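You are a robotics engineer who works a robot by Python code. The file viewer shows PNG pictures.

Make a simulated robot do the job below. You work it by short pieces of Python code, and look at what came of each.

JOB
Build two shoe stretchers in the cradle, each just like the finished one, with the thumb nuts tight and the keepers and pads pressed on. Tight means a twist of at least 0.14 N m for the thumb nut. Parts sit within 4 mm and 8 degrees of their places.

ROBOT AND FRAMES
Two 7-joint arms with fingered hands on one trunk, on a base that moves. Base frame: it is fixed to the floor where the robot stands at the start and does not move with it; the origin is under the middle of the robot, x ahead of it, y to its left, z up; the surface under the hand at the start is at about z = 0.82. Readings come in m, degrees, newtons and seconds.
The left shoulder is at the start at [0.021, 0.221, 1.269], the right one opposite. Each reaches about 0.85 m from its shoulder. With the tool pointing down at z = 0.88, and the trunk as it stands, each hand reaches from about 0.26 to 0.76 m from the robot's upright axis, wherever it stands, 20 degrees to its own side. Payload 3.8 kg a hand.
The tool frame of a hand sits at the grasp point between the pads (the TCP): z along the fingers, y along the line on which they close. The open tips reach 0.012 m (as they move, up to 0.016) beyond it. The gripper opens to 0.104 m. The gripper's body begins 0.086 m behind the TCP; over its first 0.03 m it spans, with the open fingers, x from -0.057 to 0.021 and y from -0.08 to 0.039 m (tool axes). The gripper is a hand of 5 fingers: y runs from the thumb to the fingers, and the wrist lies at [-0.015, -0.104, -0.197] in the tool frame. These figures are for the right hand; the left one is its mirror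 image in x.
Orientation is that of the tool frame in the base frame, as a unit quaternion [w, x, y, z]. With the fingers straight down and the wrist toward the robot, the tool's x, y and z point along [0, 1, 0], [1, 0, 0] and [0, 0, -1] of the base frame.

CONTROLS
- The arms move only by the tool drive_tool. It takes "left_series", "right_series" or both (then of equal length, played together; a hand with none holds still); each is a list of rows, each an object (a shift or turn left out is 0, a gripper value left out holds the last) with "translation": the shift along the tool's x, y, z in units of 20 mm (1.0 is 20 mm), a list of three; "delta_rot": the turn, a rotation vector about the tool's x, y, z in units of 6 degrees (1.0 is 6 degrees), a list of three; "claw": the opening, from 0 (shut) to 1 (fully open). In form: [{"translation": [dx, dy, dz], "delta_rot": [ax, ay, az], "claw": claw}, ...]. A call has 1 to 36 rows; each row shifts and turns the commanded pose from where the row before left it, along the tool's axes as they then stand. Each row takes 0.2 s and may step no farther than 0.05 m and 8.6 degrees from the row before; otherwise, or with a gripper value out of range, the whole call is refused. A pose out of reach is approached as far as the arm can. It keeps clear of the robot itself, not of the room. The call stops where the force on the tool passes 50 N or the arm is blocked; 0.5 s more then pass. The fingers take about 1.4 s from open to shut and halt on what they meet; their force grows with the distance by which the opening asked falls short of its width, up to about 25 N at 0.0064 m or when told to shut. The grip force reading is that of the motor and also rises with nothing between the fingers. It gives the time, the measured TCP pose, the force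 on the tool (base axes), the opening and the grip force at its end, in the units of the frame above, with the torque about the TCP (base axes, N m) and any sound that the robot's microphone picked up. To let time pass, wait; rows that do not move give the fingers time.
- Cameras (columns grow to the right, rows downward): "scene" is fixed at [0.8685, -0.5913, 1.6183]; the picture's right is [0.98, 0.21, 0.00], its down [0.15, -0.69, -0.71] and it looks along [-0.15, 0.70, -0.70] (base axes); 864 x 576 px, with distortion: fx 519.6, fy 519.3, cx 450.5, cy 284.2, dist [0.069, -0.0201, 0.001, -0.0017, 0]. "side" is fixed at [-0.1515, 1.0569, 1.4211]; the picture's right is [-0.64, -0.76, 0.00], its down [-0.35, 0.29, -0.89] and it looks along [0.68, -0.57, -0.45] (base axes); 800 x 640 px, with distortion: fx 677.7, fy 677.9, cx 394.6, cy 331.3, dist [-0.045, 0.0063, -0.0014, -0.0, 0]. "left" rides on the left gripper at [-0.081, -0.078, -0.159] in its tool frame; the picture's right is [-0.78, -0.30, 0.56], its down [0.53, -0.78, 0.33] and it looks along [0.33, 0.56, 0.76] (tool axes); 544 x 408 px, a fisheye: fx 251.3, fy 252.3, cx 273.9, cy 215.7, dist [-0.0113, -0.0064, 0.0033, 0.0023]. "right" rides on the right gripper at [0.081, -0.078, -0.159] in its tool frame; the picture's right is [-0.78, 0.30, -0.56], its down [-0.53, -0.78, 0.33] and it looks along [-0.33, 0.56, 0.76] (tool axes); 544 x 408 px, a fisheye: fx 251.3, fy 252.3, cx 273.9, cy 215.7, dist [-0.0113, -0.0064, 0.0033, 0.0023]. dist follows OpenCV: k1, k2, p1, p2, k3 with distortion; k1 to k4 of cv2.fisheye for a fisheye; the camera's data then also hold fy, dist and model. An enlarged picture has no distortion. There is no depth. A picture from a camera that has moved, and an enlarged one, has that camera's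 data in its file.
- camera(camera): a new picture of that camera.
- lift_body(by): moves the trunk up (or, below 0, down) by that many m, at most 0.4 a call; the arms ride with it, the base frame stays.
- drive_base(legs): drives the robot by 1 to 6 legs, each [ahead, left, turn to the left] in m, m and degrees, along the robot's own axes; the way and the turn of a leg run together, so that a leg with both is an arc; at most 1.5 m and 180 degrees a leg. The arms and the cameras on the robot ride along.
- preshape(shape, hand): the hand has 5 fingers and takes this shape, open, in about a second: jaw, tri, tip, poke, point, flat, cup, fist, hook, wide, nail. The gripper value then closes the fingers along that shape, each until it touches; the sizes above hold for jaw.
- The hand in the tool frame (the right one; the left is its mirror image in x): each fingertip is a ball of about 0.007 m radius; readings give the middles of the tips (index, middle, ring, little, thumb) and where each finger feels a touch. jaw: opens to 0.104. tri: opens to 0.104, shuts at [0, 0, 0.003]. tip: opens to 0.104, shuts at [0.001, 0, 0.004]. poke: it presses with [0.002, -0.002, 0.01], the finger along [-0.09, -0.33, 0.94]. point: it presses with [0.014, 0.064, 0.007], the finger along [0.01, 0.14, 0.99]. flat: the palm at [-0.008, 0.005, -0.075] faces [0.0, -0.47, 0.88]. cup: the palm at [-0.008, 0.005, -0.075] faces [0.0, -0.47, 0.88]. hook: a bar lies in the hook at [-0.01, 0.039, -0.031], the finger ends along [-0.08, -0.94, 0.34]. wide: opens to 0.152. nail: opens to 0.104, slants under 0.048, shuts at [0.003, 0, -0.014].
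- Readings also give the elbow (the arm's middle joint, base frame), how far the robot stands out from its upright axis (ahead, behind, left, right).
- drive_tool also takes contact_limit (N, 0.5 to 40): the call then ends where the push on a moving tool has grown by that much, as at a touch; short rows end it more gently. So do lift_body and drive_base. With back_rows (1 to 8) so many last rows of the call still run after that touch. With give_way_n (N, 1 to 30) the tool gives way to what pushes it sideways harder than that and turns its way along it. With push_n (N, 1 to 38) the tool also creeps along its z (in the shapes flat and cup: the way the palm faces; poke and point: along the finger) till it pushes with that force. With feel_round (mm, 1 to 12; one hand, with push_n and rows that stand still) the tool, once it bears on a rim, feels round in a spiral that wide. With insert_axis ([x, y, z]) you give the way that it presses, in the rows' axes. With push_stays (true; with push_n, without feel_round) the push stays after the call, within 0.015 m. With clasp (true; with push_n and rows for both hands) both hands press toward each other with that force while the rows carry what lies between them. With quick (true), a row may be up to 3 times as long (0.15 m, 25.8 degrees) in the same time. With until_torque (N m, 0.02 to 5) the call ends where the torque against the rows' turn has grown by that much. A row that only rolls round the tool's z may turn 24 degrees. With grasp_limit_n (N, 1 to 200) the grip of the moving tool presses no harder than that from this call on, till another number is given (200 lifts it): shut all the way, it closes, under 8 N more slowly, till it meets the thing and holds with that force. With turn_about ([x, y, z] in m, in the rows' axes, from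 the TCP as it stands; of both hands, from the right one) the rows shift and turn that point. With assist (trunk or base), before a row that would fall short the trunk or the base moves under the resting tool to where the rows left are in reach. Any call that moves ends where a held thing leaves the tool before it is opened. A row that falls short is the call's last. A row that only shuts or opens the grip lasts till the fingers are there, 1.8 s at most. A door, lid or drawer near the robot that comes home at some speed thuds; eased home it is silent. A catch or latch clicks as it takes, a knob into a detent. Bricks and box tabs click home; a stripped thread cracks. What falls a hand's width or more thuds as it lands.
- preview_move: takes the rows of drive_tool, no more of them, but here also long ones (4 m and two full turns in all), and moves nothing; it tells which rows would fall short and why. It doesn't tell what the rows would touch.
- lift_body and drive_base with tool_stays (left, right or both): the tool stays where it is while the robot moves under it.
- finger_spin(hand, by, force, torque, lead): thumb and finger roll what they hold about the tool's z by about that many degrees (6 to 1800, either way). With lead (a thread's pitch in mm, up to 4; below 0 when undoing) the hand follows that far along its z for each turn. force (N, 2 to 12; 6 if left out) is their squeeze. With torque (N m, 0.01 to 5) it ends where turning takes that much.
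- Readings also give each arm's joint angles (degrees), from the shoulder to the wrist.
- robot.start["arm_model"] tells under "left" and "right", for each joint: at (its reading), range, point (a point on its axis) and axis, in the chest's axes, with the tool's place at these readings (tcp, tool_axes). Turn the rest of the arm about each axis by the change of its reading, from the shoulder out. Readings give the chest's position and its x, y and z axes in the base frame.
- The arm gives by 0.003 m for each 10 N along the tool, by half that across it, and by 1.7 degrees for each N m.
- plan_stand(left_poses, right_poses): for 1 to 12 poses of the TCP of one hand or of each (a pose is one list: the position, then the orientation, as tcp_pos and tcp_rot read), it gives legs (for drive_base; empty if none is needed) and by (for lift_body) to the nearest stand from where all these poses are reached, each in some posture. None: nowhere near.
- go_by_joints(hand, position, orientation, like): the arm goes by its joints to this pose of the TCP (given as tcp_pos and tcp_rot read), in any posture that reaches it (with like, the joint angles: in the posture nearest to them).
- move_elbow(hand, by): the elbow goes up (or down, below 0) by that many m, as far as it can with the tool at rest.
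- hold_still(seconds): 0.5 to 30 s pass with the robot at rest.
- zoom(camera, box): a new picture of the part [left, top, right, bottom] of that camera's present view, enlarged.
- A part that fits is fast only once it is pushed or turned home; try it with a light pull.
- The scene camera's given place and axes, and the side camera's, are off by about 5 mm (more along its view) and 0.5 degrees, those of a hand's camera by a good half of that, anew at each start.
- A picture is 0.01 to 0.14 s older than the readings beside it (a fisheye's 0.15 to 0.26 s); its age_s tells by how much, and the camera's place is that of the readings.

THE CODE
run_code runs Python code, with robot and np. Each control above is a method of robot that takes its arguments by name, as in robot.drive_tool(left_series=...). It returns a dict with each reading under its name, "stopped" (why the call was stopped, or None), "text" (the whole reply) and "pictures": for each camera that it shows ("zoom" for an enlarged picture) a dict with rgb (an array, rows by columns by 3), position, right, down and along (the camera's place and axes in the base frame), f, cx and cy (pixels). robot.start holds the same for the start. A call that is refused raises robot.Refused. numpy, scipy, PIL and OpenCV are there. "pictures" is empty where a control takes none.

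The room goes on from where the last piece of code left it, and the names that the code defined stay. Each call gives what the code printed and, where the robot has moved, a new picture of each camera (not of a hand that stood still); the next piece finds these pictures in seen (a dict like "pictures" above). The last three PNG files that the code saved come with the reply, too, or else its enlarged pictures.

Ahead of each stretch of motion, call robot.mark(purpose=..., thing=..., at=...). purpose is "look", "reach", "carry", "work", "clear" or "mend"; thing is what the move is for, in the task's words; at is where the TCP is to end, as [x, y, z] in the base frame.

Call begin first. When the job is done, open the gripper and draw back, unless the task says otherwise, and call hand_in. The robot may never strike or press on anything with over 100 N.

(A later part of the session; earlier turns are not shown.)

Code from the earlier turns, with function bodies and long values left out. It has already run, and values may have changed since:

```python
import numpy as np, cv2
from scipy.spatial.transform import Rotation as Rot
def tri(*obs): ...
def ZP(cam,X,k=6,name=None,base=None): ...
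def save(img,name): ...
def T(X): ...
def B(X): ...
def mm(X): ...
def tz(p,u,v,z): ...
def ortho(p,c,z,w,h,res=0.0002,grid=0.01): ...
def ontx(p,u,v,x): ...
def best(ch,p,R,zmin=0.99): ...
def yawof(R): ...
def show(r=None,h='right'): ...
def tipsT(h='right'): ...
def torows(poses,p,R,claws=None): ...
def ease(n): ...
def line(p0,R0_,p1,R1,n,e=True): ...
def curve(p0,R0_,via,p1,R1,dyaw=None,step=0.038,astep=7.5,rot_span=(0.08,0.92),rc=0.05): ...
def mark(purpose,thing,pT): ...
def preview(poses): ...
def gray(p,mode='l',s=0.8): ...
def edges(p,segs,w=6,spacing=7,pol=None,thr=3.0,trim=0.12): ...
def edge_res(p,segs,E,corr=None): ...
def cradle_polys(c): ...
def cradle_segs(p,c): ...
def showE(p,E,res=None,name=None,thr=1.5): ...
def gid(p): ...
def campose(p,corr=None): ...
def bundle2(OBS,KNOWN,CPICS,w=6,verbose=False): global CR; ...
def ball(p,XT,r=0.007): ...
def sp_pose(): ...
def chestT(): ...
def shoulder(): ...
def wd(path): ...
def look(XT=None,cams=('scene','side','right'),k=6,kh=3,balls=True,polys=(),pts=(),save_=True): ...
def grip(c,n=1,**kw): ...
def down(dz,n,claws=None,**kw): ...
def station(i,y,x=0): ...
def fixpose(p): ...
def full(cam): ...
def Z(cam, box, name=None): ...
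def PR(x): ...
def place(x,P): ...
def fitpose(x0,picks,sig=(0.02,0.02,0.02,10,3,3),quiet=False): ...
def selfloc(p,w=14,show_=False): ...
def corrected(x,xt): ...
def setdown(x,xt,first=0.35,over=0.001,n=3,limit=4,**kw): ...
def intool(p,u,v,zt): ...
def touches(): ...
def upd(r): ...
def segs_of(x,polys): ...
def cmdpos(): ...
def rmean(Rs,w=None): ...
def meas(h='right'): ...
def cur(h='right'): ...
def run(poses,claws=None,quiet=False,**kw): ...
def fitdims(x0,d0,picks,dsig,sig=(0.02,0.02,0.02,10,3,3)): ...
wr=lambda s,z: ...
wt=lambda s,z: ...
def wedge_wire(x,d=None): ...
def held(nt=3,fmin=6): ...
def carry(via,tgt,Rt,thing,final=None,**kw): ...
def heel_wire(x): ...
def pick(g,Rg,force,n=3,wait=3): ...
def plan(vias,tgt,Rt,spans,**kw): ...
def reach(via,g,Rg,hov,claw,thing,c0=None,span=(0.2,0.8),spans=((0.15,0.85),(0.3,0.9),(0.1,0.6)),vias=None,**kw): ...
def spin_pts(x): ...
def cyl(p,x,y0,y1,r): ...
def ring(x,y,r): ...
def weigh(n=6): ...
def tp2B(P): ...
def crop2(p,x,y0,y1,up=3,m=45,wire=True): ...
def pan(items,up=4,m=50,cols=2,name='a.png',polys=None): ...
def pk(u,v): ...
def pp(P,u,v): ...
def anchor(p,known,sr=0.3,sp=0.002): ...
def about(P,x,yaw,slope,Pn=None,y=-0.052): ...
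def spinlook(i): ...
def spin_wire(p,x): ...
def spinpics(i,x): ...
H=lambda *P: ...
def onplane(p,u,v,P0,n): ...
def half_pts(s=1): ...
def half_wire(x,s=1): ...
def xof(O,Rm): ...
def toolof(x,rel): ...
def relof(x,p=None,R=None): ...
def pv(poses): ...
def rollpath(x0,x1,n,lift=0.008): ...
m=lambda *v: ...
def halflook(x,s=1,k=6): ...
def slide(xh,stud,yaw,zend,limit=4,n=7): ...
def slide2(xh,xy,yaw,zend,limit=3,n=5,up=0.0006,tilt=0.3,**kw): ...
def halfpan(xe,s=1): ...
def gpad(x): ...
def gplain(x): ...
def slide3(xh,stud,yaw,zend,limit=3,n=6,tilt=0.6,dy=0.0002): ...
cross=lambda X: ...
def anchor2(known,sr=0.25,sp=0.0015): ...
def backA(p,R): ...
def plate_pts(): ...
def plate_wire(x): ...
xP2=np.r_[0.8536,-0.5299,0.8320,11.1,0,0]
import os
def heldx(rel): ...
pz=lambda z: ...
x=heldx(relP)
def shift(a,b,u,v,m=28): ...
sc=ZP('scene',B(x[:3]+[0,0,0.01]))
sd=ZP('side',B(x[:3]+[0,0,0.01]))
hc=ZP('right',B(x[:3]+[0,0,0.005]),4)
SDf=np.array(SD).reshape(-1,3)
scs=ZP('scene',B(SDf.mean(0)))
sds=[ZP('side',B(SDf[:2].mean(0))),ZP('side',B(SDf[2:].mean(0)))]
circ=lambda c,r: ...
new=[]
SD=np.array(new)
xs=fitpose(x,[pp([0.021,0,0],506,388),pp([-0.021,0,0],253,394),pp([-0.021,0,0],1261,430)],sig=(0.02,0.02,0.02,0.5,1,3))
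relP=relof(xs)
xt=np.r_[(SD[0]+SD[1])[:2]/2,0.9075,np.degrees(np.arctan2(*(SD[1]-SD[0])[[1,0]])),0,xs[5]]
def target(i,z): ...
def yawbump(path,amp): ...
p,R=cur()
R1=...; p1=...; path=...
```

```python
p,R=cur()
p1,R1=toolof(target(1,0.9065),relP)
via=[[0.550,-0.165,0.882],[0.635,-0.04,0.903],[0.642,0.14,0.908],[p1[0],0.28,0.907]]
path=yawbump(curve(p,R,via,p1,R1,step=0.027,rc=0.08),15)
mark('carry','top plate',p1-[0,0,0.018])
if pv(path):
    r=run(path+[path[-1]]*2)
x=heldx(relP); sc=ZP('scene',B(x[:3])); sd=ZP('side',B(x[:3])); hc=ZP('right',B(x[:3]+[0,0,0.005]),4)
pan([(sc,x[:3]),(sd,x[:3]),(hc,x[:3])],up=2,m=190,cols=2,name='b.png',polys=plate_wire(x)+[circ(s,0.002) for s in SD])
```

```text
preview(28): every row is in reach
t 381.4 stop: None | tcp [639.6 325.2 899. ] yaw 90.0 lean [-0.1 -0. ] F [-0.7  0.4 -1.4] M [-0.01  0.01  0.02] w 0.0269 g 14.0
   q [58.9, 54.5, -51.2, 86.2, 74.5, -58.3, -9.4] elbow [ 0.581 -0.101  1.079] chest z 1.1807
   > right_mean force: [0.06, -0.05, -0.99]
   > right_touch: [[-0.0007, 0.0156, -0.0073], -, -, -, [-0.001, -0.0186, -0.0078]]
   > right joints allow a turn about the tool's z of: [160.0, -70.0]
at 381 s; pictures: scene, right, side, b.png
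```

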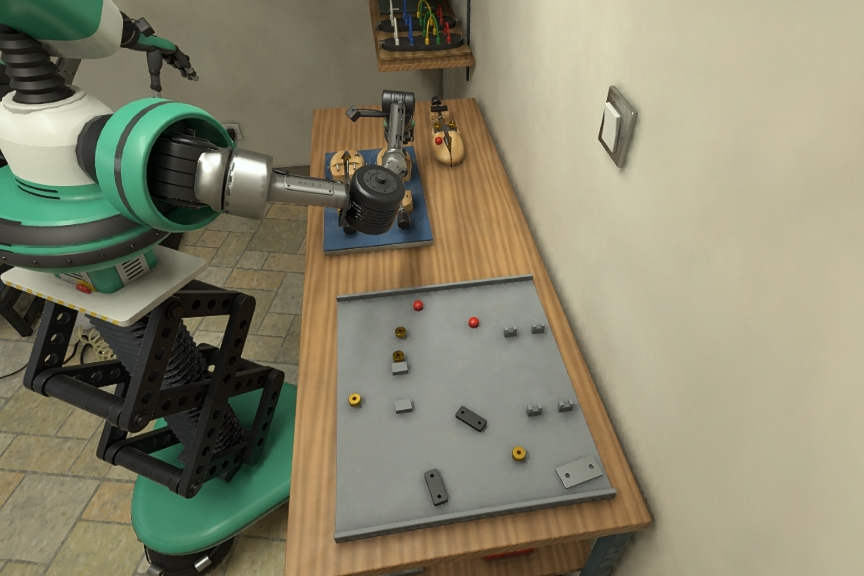

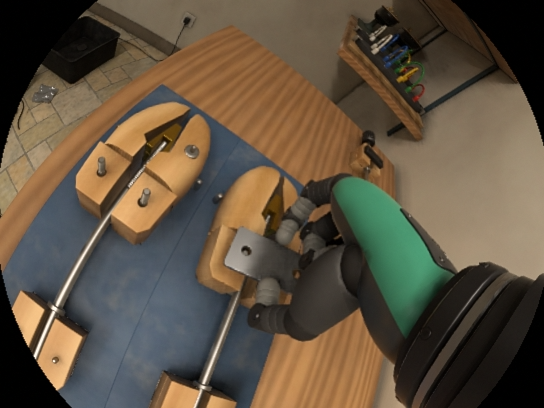

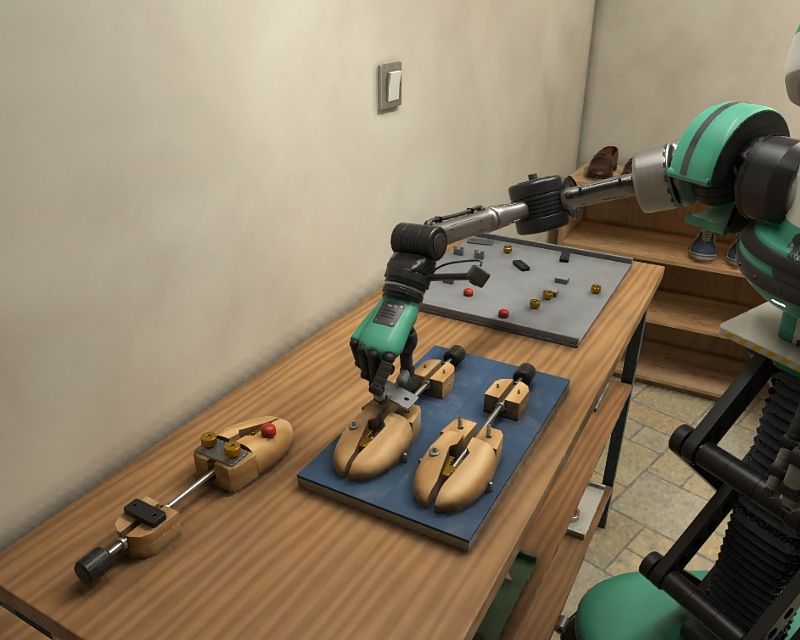

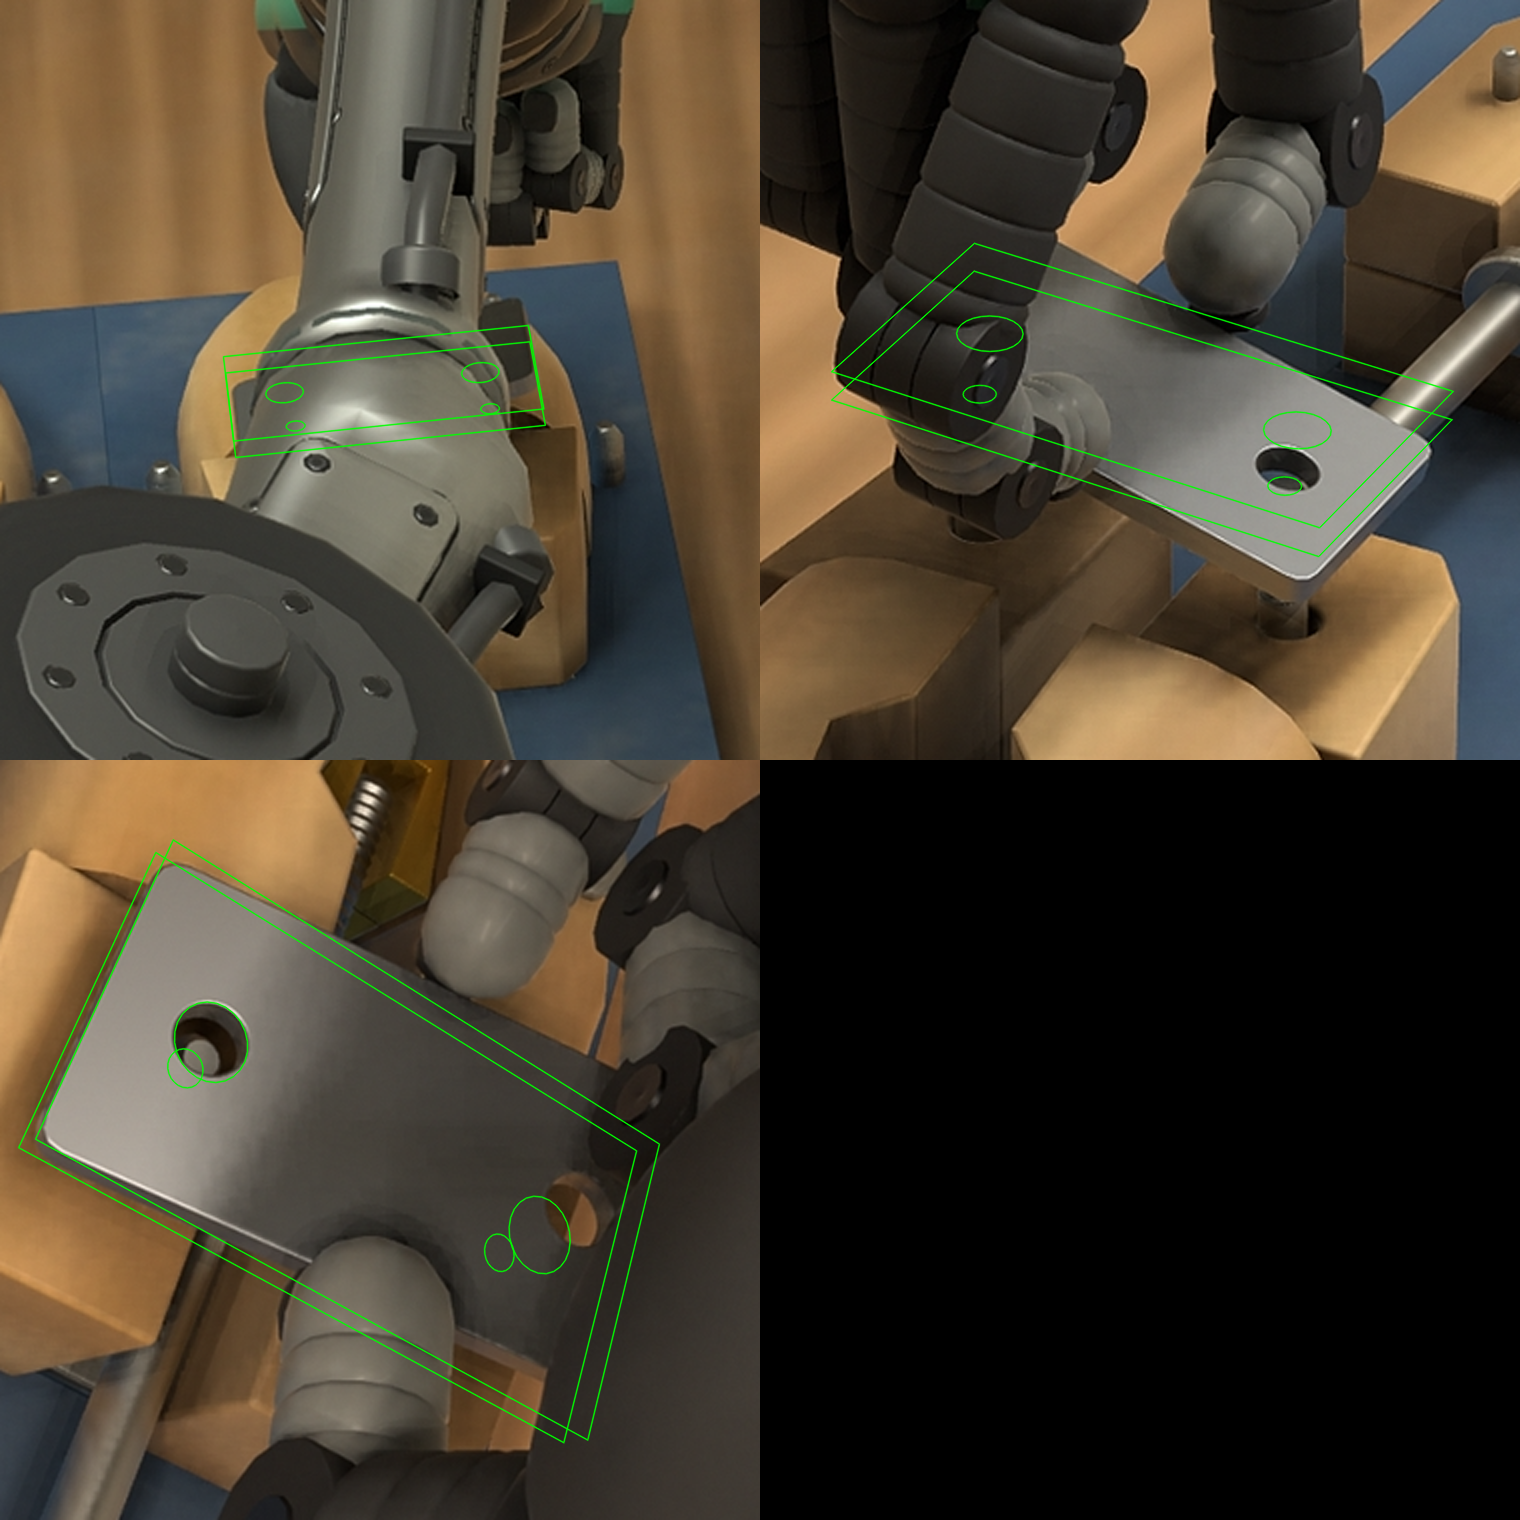

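```python
picks=[pp([-0.021,0,0],1287,467),pp([-0.021,0,0],210,1040),pp([0.021,0,0],577,1211)]
stud_px=pk(202,1057)
hA=ZP('right',B(SD[:2].mean(0)),4); 
pan([(hA,SD[0]),(hA,SD[1]),(hc,SD[2]),(hc,place(x,[0.025,0,0]))],up=5,m=50,cols=2,name='a.png',polys=[circ(s,0.002) for s in SD])
import inspect
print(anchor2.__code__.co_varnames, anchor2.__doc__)
```

```text
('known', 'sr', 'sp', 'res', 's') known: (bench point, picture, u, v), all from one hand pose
at 381 s; pictures: a.png
```

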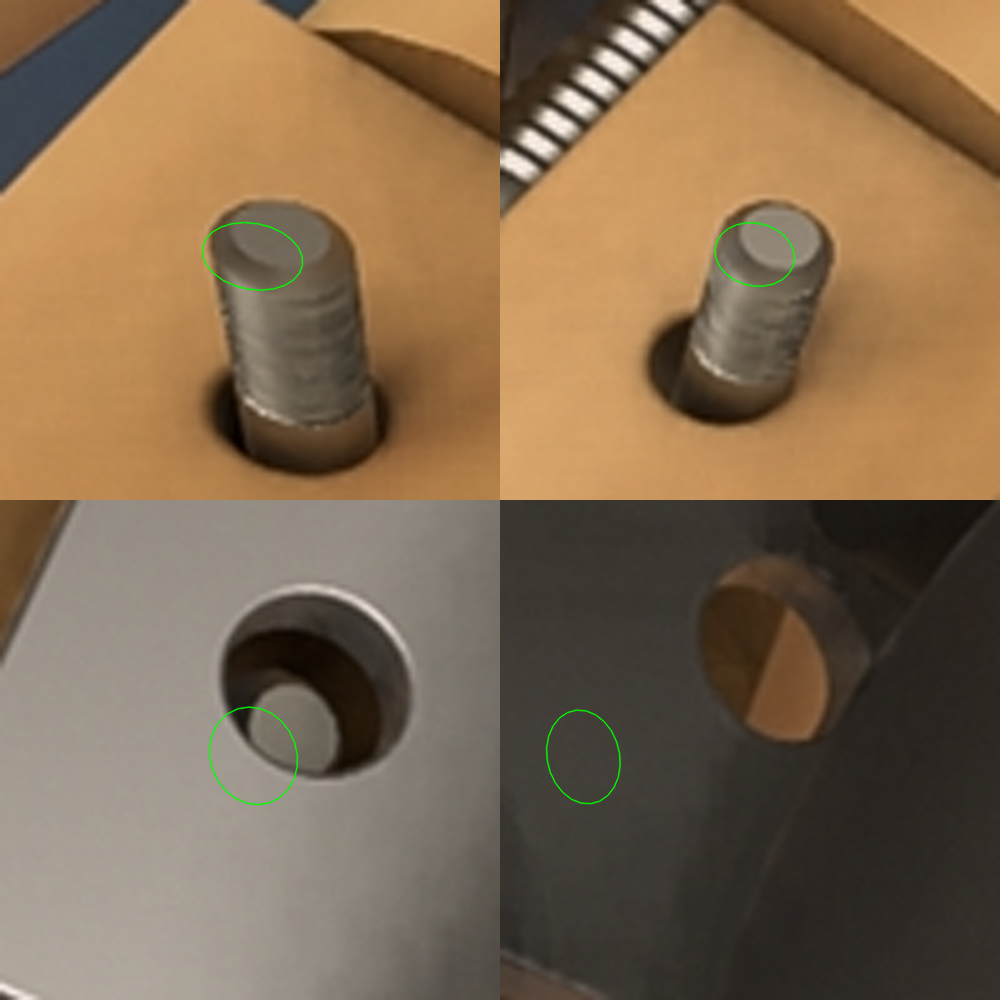

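```python
anchor2([(SD[0],*pk(280,233)),(SD[1],*pk(779,238)),(SD[2],*pk(295,730))])
picks=[picks[0],pp([-0.021,0,0],317,682),pp([0.021,0,0],782,649)]
xs=fitpose(x,picks,sig=(0.02,0.02,0.02,3,2,30))
for s,k in((-1,2),(1,3)): print('hole-stud top',mm(place(xs,[s*0.021,0,0])-SD[k]),'bottom',mm(place(xs,[s*0.021,0,-0.004])-SD[k]))
p,R=cur(); print('plate in tool',mm(R.T@(xs[:3]-p)))
pan([(sd,x[:3]),(hc,x[:3])],up=2,m=190,cols=2,name='b.png',polys=plate_wire(xs)+[circ(s,0.002) for s in SD])
```

```text
anchor [-0.07 -0.1  -0.01] [-1.4  0.8  0.4] res [-0.1  0.4  0.3 -0.5 -0.2  0.1]
pose [637.3 323.2 905.3] [  0.     0.09 -13.48] res [ 0.7  0.4  0.6  0.1 -0.  -0. ]
hole-stud top [-1.   0.8  3.3] bottom [-0.   0.8 -0.6]
hole-stud top [-2.   0.8 13.1] bottom [-1.   0.8  9.2]
plate in tool [ 2.2 -1.9 -6.2]
at 381 s; pictures: b.png
```

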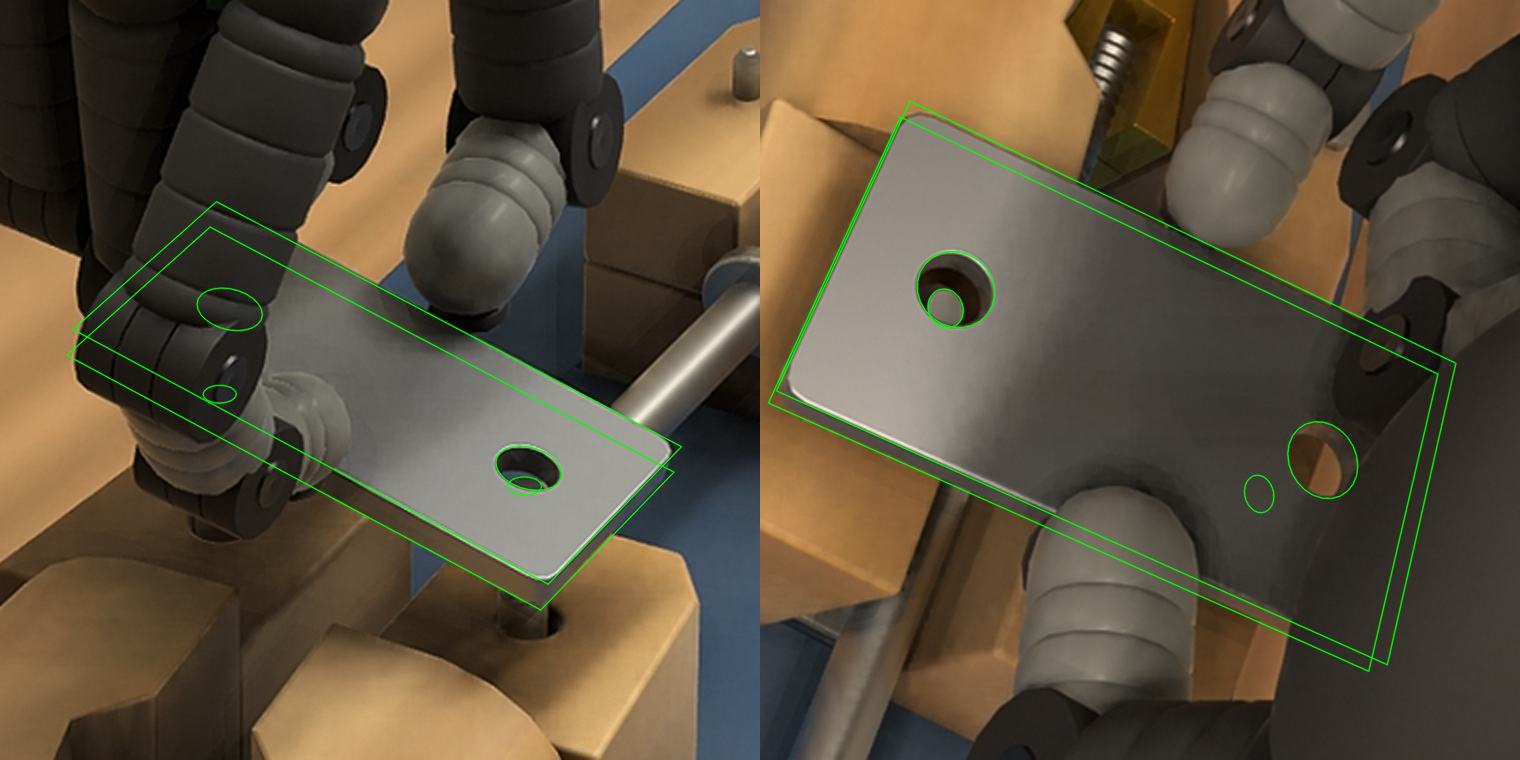

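```python
relP=relof(xs); mid=(SD[2]+SD[3])/2
def xat(z,tilt): return np.r_[mid[0]+0.002*np.sin(np.radians(tilt)),mid[1],z,0,0,tilt]
path=[toolof(xat(z,t),relP) for z,t in [(0.9035,-11),(0.9005,-8.5),(0.897,-6.5),(0.893,-6.5),(0.889,-6.5),(0.886,-6.5)]]
print(mm(path[-1][0]))
r=run(path,contact_limit=2.5)
upd(robot.hold_still(seconds=0.5))
x=heldx(relP); print(mm(x[:3]),x[3:])
sd=ZP('side',B(x[:3])); hc=ZP('right',B(x[:3]+[0,0,0.005]),4)
pan([(sd,x[:3]),(hc,x[:3])],up=2,m=190,cols=2,name='b.png',polys=plate_wire(x)+[circ(s,0.002) for s in SD])
```

```text
[640.  324.3 879.6]
t 383.0 stop: None | tcp [640.6 323.7 879.1] yaw 90.0 lean [-0.  7.] F [ 0.  -1.1  1.1] M [ 0.06 -0.01  0.01] w 0.0273 g 14.0
   q [57.2, 52.1, -49.4, 79.2, 82.2, -58.5, -15.3] elbow [ 0.575 -0.096  1.067] chest z 1.1807
   > right_touch: [[-0.0019, 0.0168, -0.0074], -, -, -, [-0.0017, -0.0182, -0.0074]]
   > right joints allow a turn about the tool's z of: [150.0, -60.0]
[639.2 321.8 885.5] [-0.0115  0.0166 -6.4903]
at 384 s; pictures: scene, right, side, b.png
```

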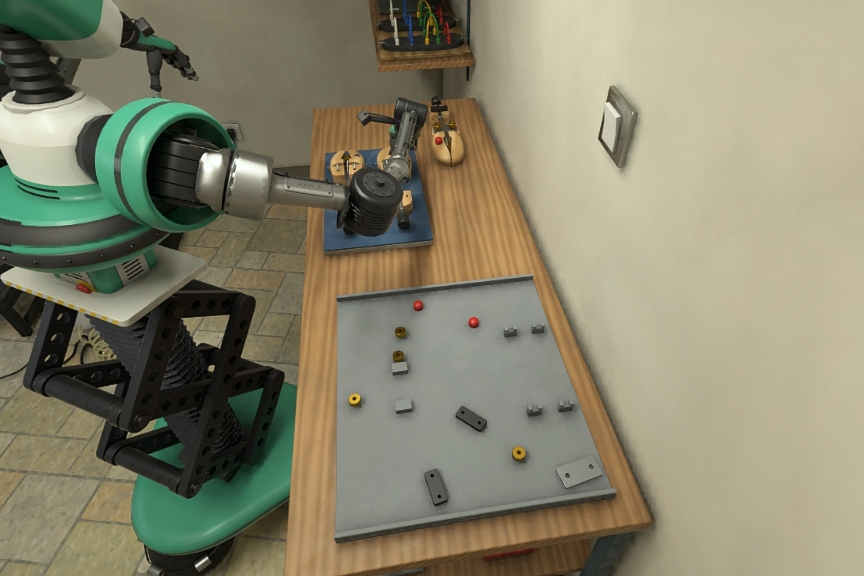

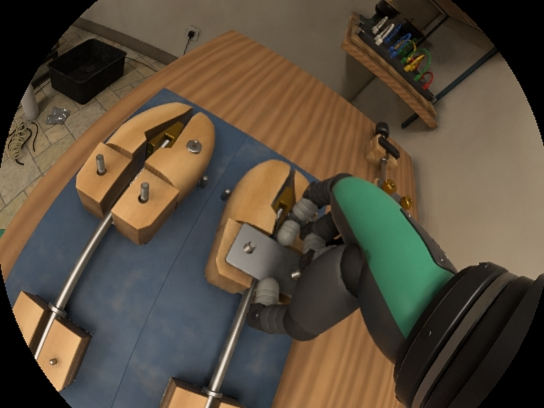

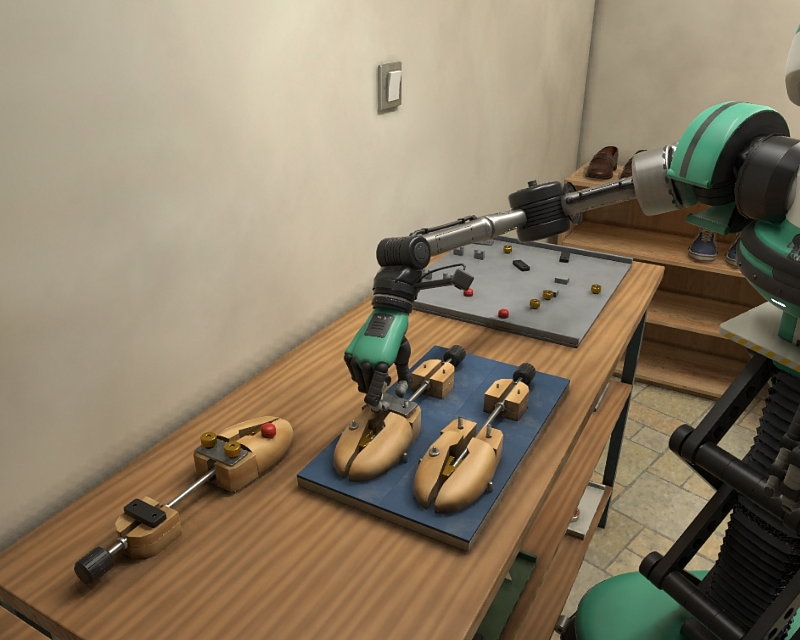

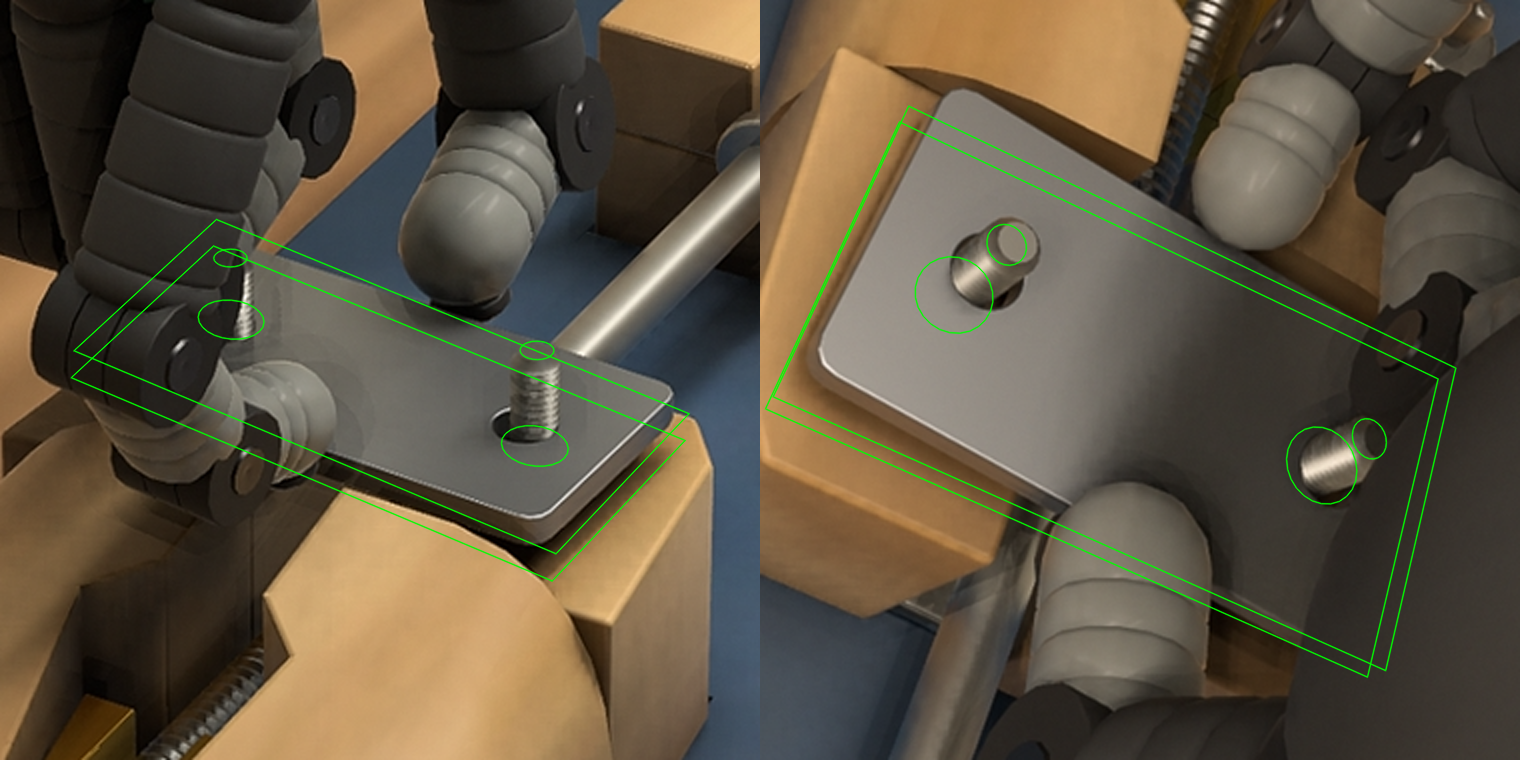

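```python
pan([(sd,SD[2]-[0,0,0.008]),(hc,SD[2]-[0,0,0.008]),(hc,SD[3]-[0,0,0.008]),(sd,SD[3]-[0,0,0.008])],up=6,m=55,cols=2,name='a.png')
```

```text
at 384 s; pictures: a.png
```

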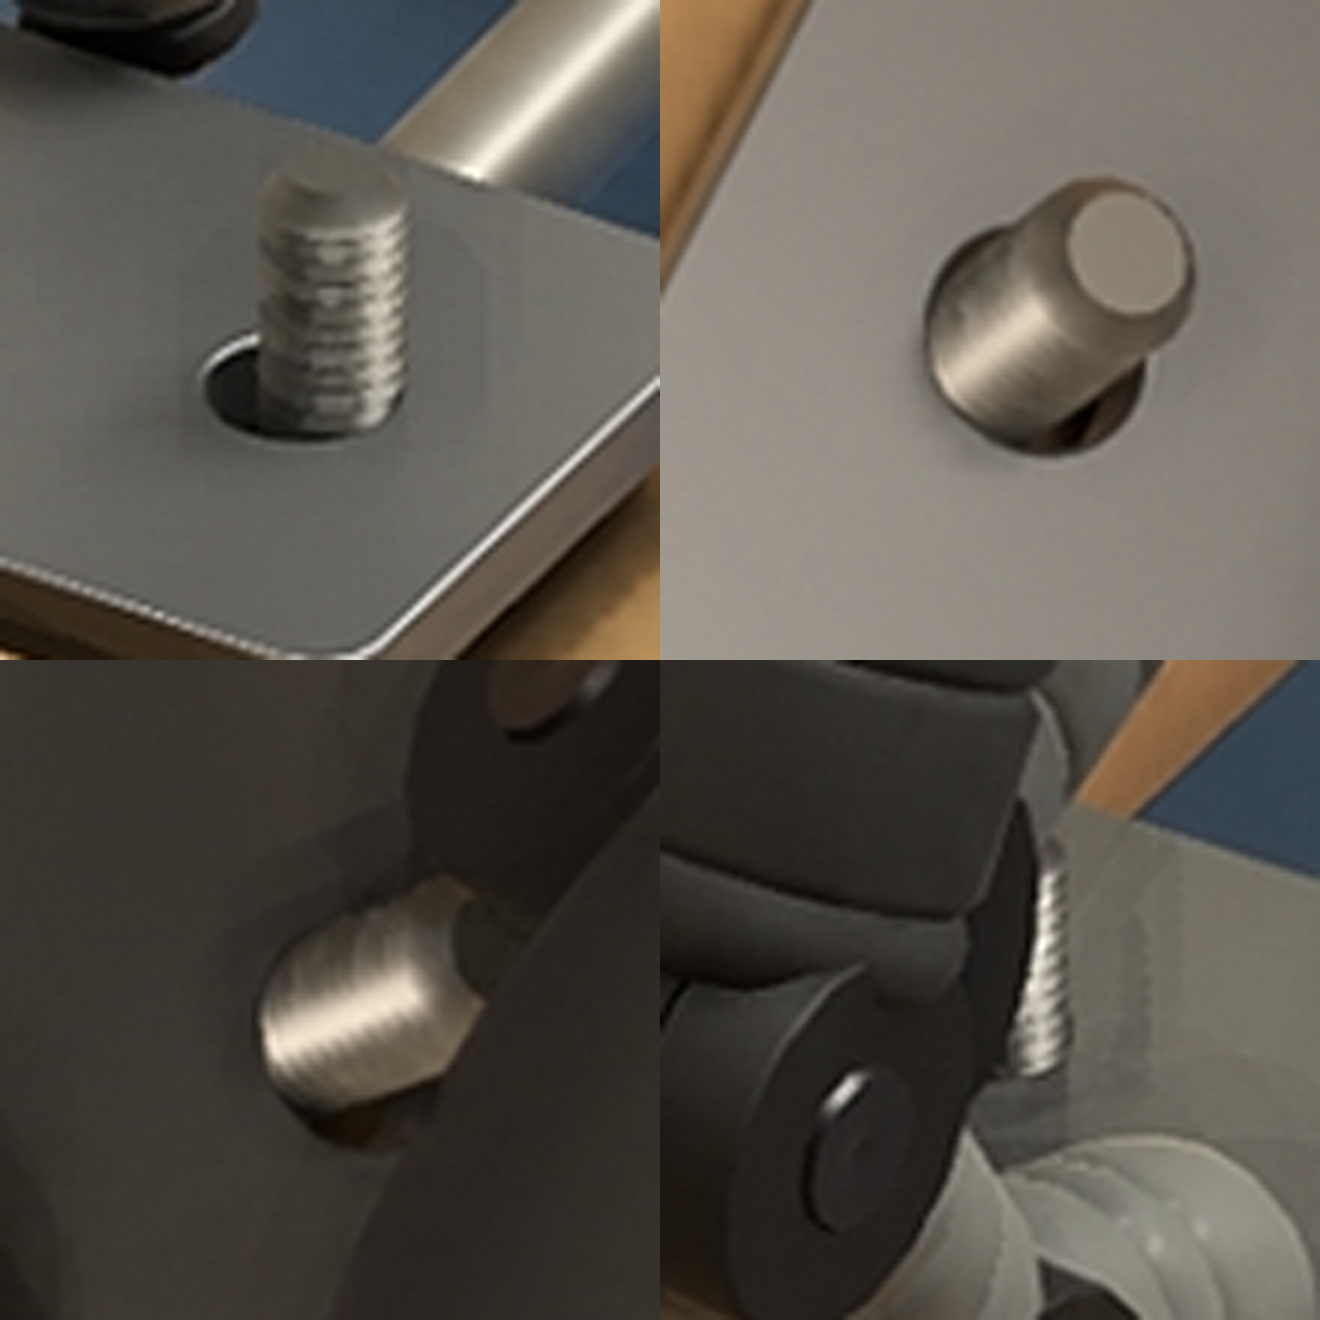

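```python
anchor2([(SD[2],*pk(1125,253)),(SD[3],*pk(497,950))])
xs=fitpose(np.r_[mid[:2],0.8845,0,0,0],[pp([-0.021,0,0],300,387),pp([-0.021,0,0],1035,338),pp([0.021,0,0],350,1040)],sig=(0.02,0.02,0.02,3,1,3))
for s,k in((-1,2),(1,3)): print('hole-stud',mm(place(xs,[s*0.021,0,0])-SD[k]))
print(mm(tz(*pk(333,174),0.8971)-SD[2]))
pan([(sd,SD[2]-[0,0,0.008]),(hc,SD[2]-[0,0,0.008]),(hc,SD[3]-[0,0,0.008]),(sd,SD[3]-[0,0,0.008])],up=6,m=55,cols=2,name='a.png',polys=plate_wire(xs)+[circ(s,0.002) for s in SD])
```

```text
anchor [ 0.04 -0.08 -0.13] [-0.8  0.2  0.6] res [-0.1  0.7  0.1 -0.7]
pose [639.8 322.7 886.7] [-2.11 -0.    0.44] res [ 0.4  0.2  0.4  0.1 -0.  -0.1]
hole-stud [  0.9   1.1 -10.3]
hole-stud [  1.1  -0.5 -10.6]
[-0.2  0.8  0. ]
at 384 s; pictures: a.png
```

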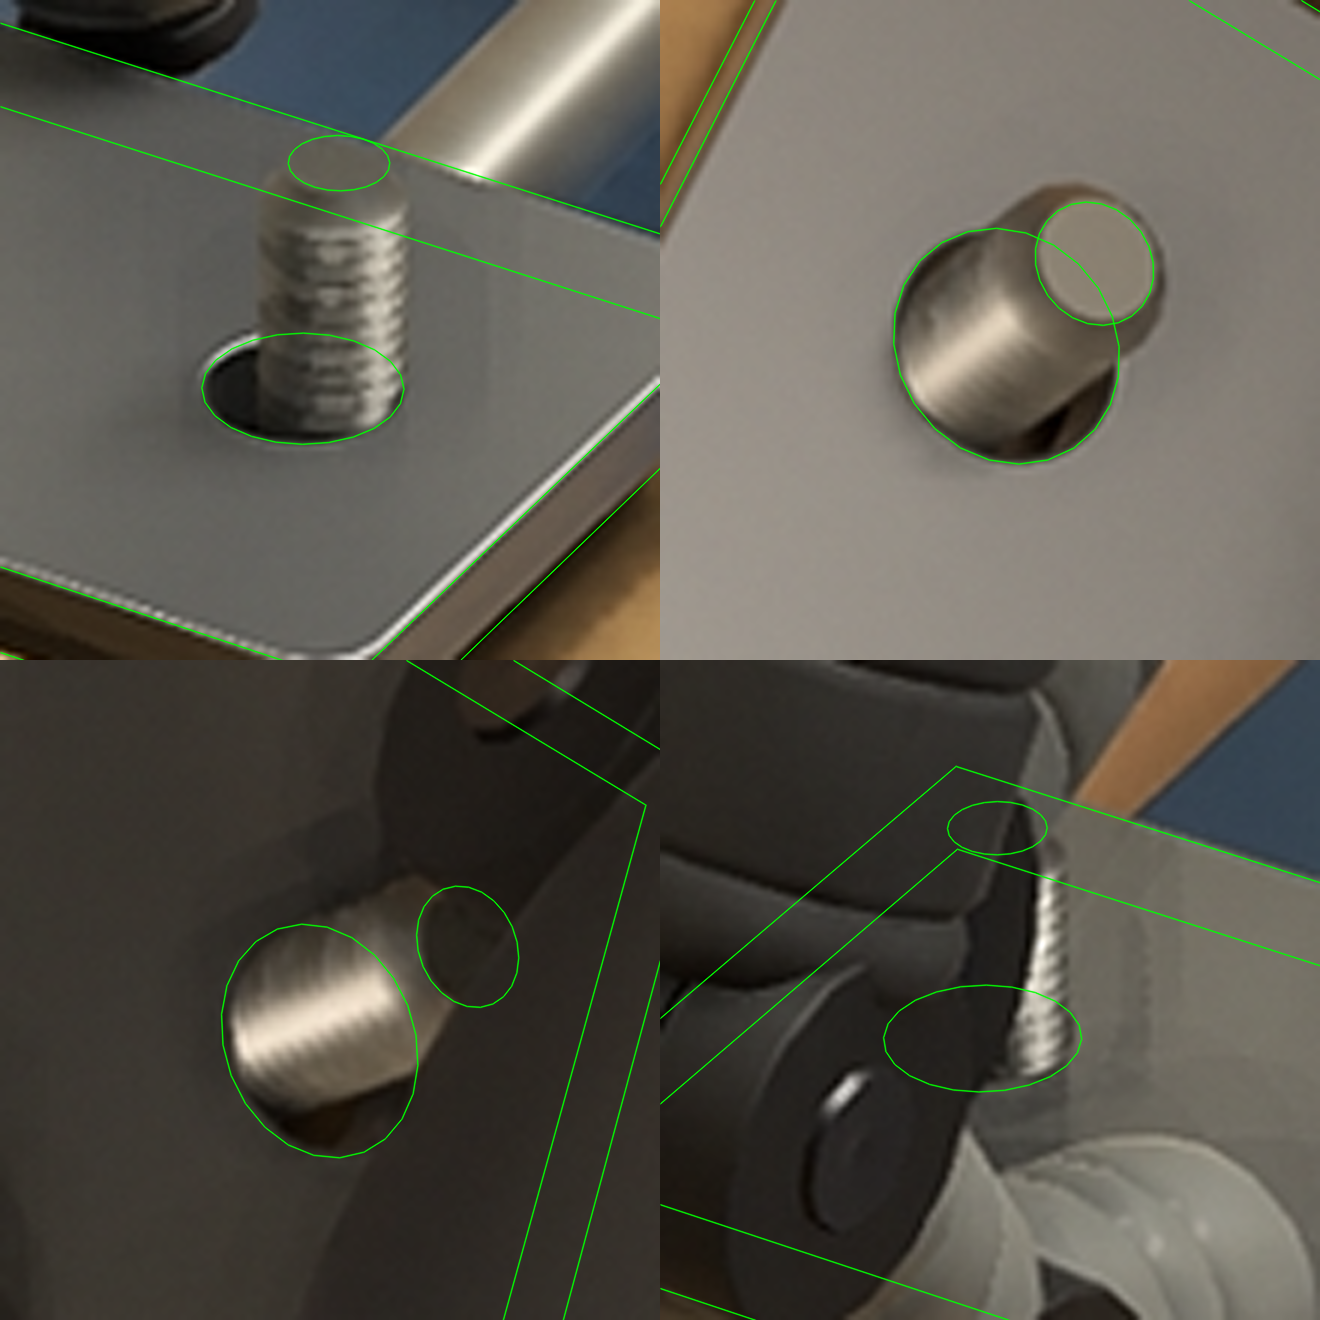

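```python
xt=xs.copy(); xt[0]-=0.001; xt[2]-=0.0015; xt[3]+=1.0
p1,R1=corrected(xs,xt); p,R=cur()
r=run(line(p,R,p1,R1,2)+[(p1,R1)],contact_limit=3)
p,R=cur()
mark('clear','top plate',p+[0,0,0.04])
r=run([(p,R)]*2+[(p+[0,0,0.006],R),(p+[0,0,0.02],R),(p+[0,0,0.035],R),(p+[0,0,0.042],R),(p+[0,0,0.042],R)],[0.36,0.40,0.41,0.41,0.41,0.41,0.41])
xseat=np.r_[mid[:2],0.8823,0,0,0]
sd=ZP('side',B(xseat[:3])); hc=ZP('right',B(xseat[:3]),4)
pan([(sd,xseat[:3]),(hc,xseat[:3])],up=2,m=190,cols=2,name='b.png',polys=plate_wire(xseat)+[circ(s,0.002) for s in SD])
pan([(sd,xseat[:3]),(hc,xseat[:3])],up=2,m=190,cols=2,name='a.png')
```

```text
t 384.6 stop: None | tcp [639.9 323.9 877.3] yaw 91.0 lean [-0.  7.] F [ 1.3  0.4 -0.5] M [ 0.   -0.02  0.  ] w 0.0273 g 14.1
   q [57.2, 51.8, -49.3, 78.6, 82.8, -58.8, -16.8] elbow [ 0.572 -0.093  1.064] chest z 1.1807
   > right_touch: [[-0.0019, 0.0161, -0.0083], -, -, -, [-0.0007, -0.0185, -0.0067]]
   > right joints allow a turn about the tool's z of: [150.0, -50.0]
t 387.2 stop: None | tcp [640.5 323.9 919.2] yaw 91.0 lean [-0.  7.] F [ 0.7 -0.1  0.2] M [-0.04 -0.03 -0.01] w 0.0422 g 0.1
   q [60.5, 52.7, -47.9, 80.9, 82.9, -63.5, -14.1] elbow [ 0.581 -0.09   1.078] chest z 1.1807
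   > right joints allow a turn about the tool's z of: [160.0, -60.0]
at 387 s; pictures: scene, right, side, b.png, a.png
```

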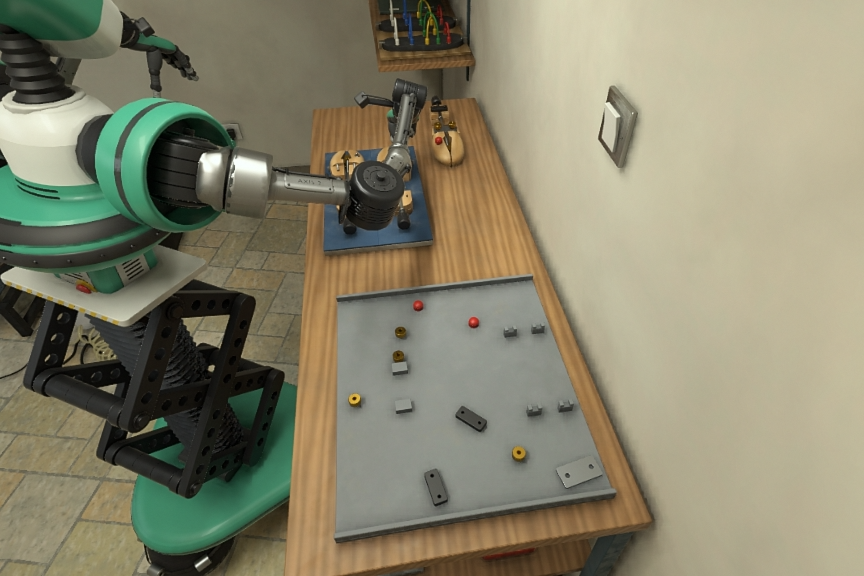

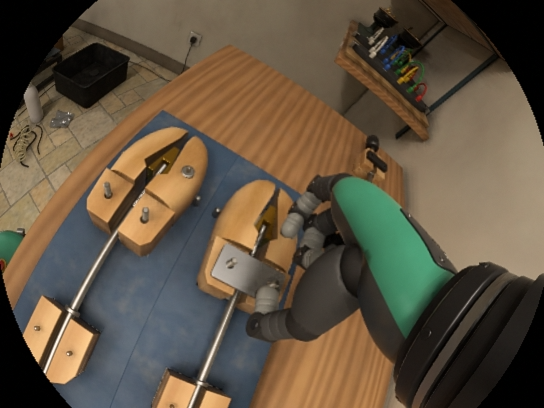

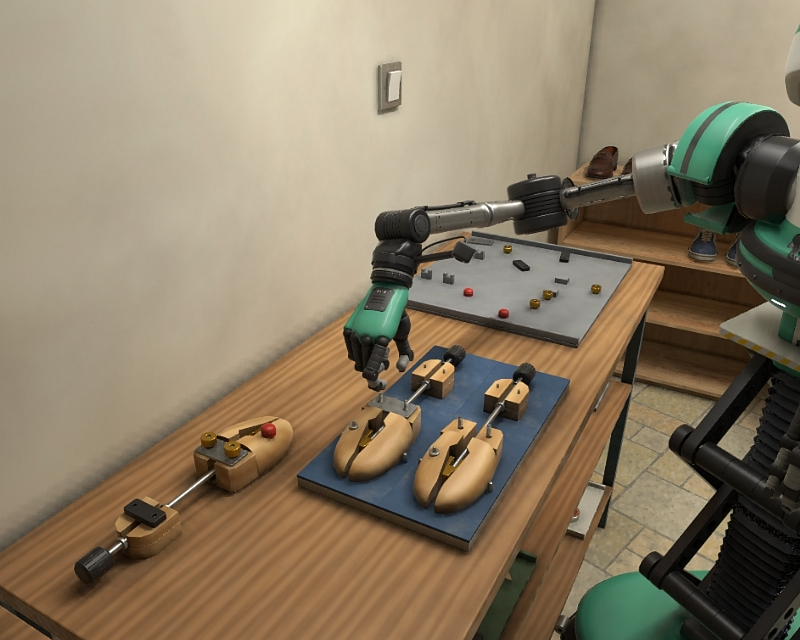

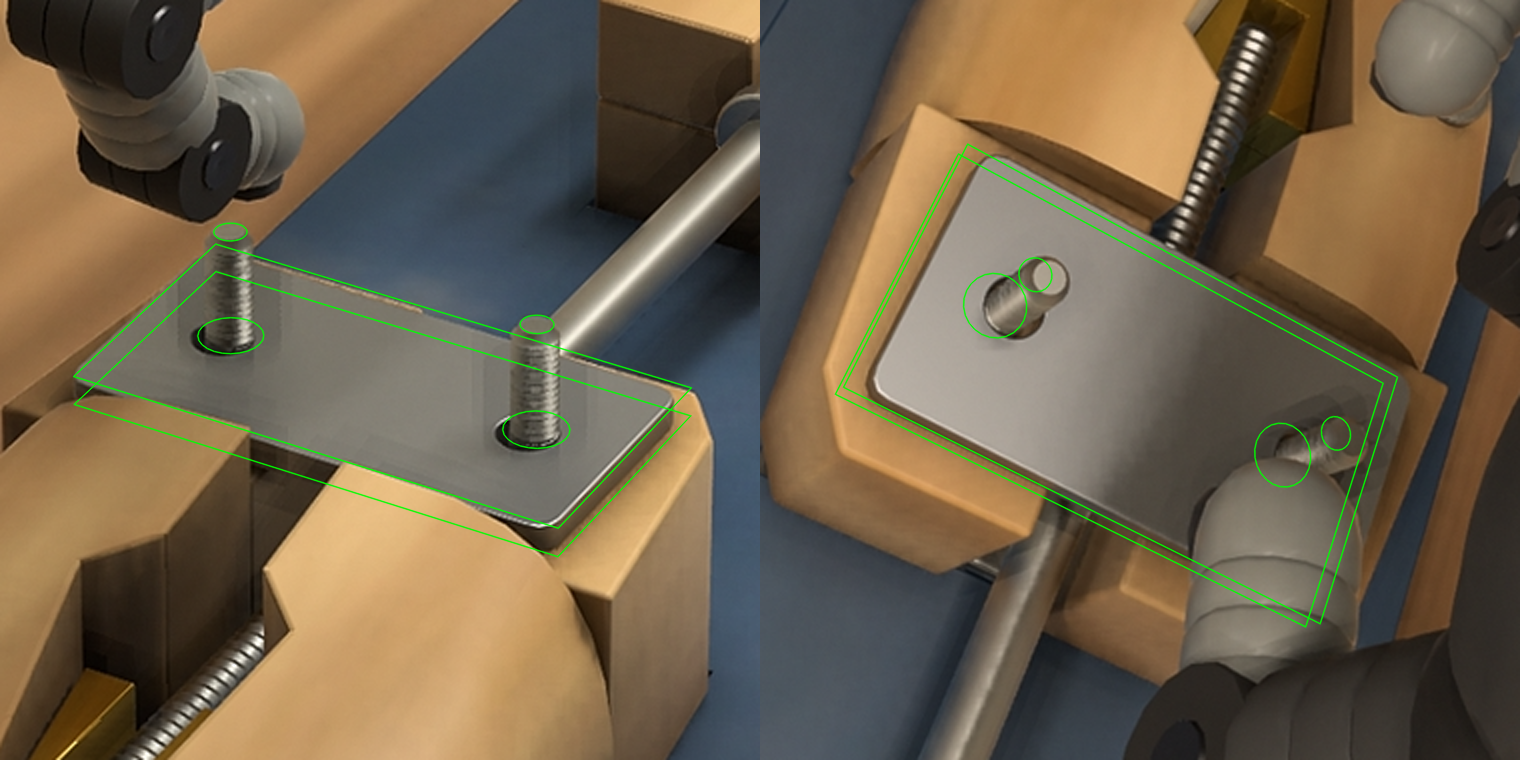

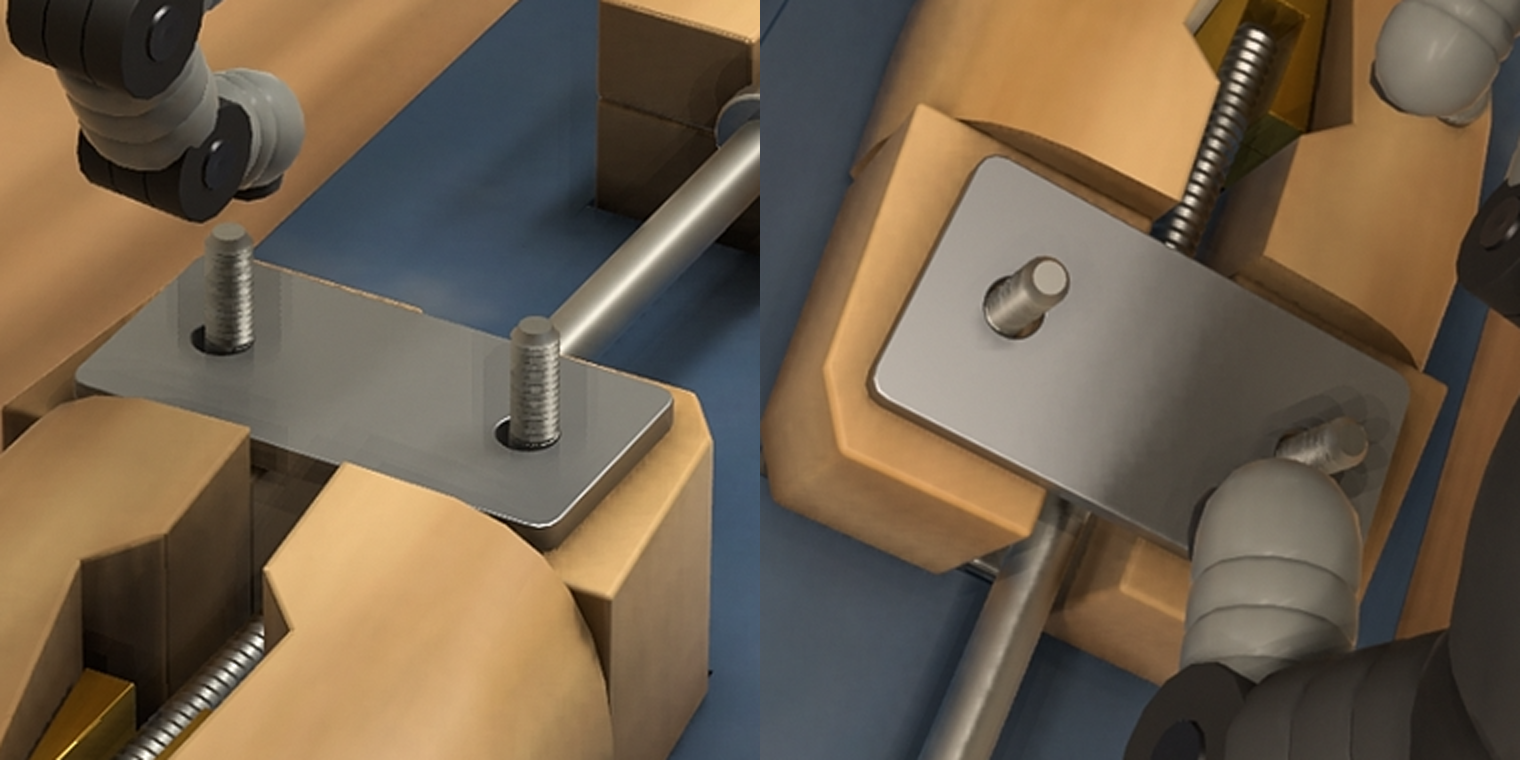

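```python
sc=Z('scene',[400,350,640,510])
im=ortho(sc,[0.78,-0.47],0.832,0.28,0.24,res=0.00025,grid=0.02); save(im,'a.png')
sc2=ZP('scene',B(xP2[:3])); sd2=ZP('side',B(xP2[:3]))
pan([(sc2,xP2[:3]),(sd2,xP2[:3])],up=2,m=190,cols=2,name='b.png',polys=plate_wire(xP2))
```

```text
at 387 s; pictures: a.png, b.png
```

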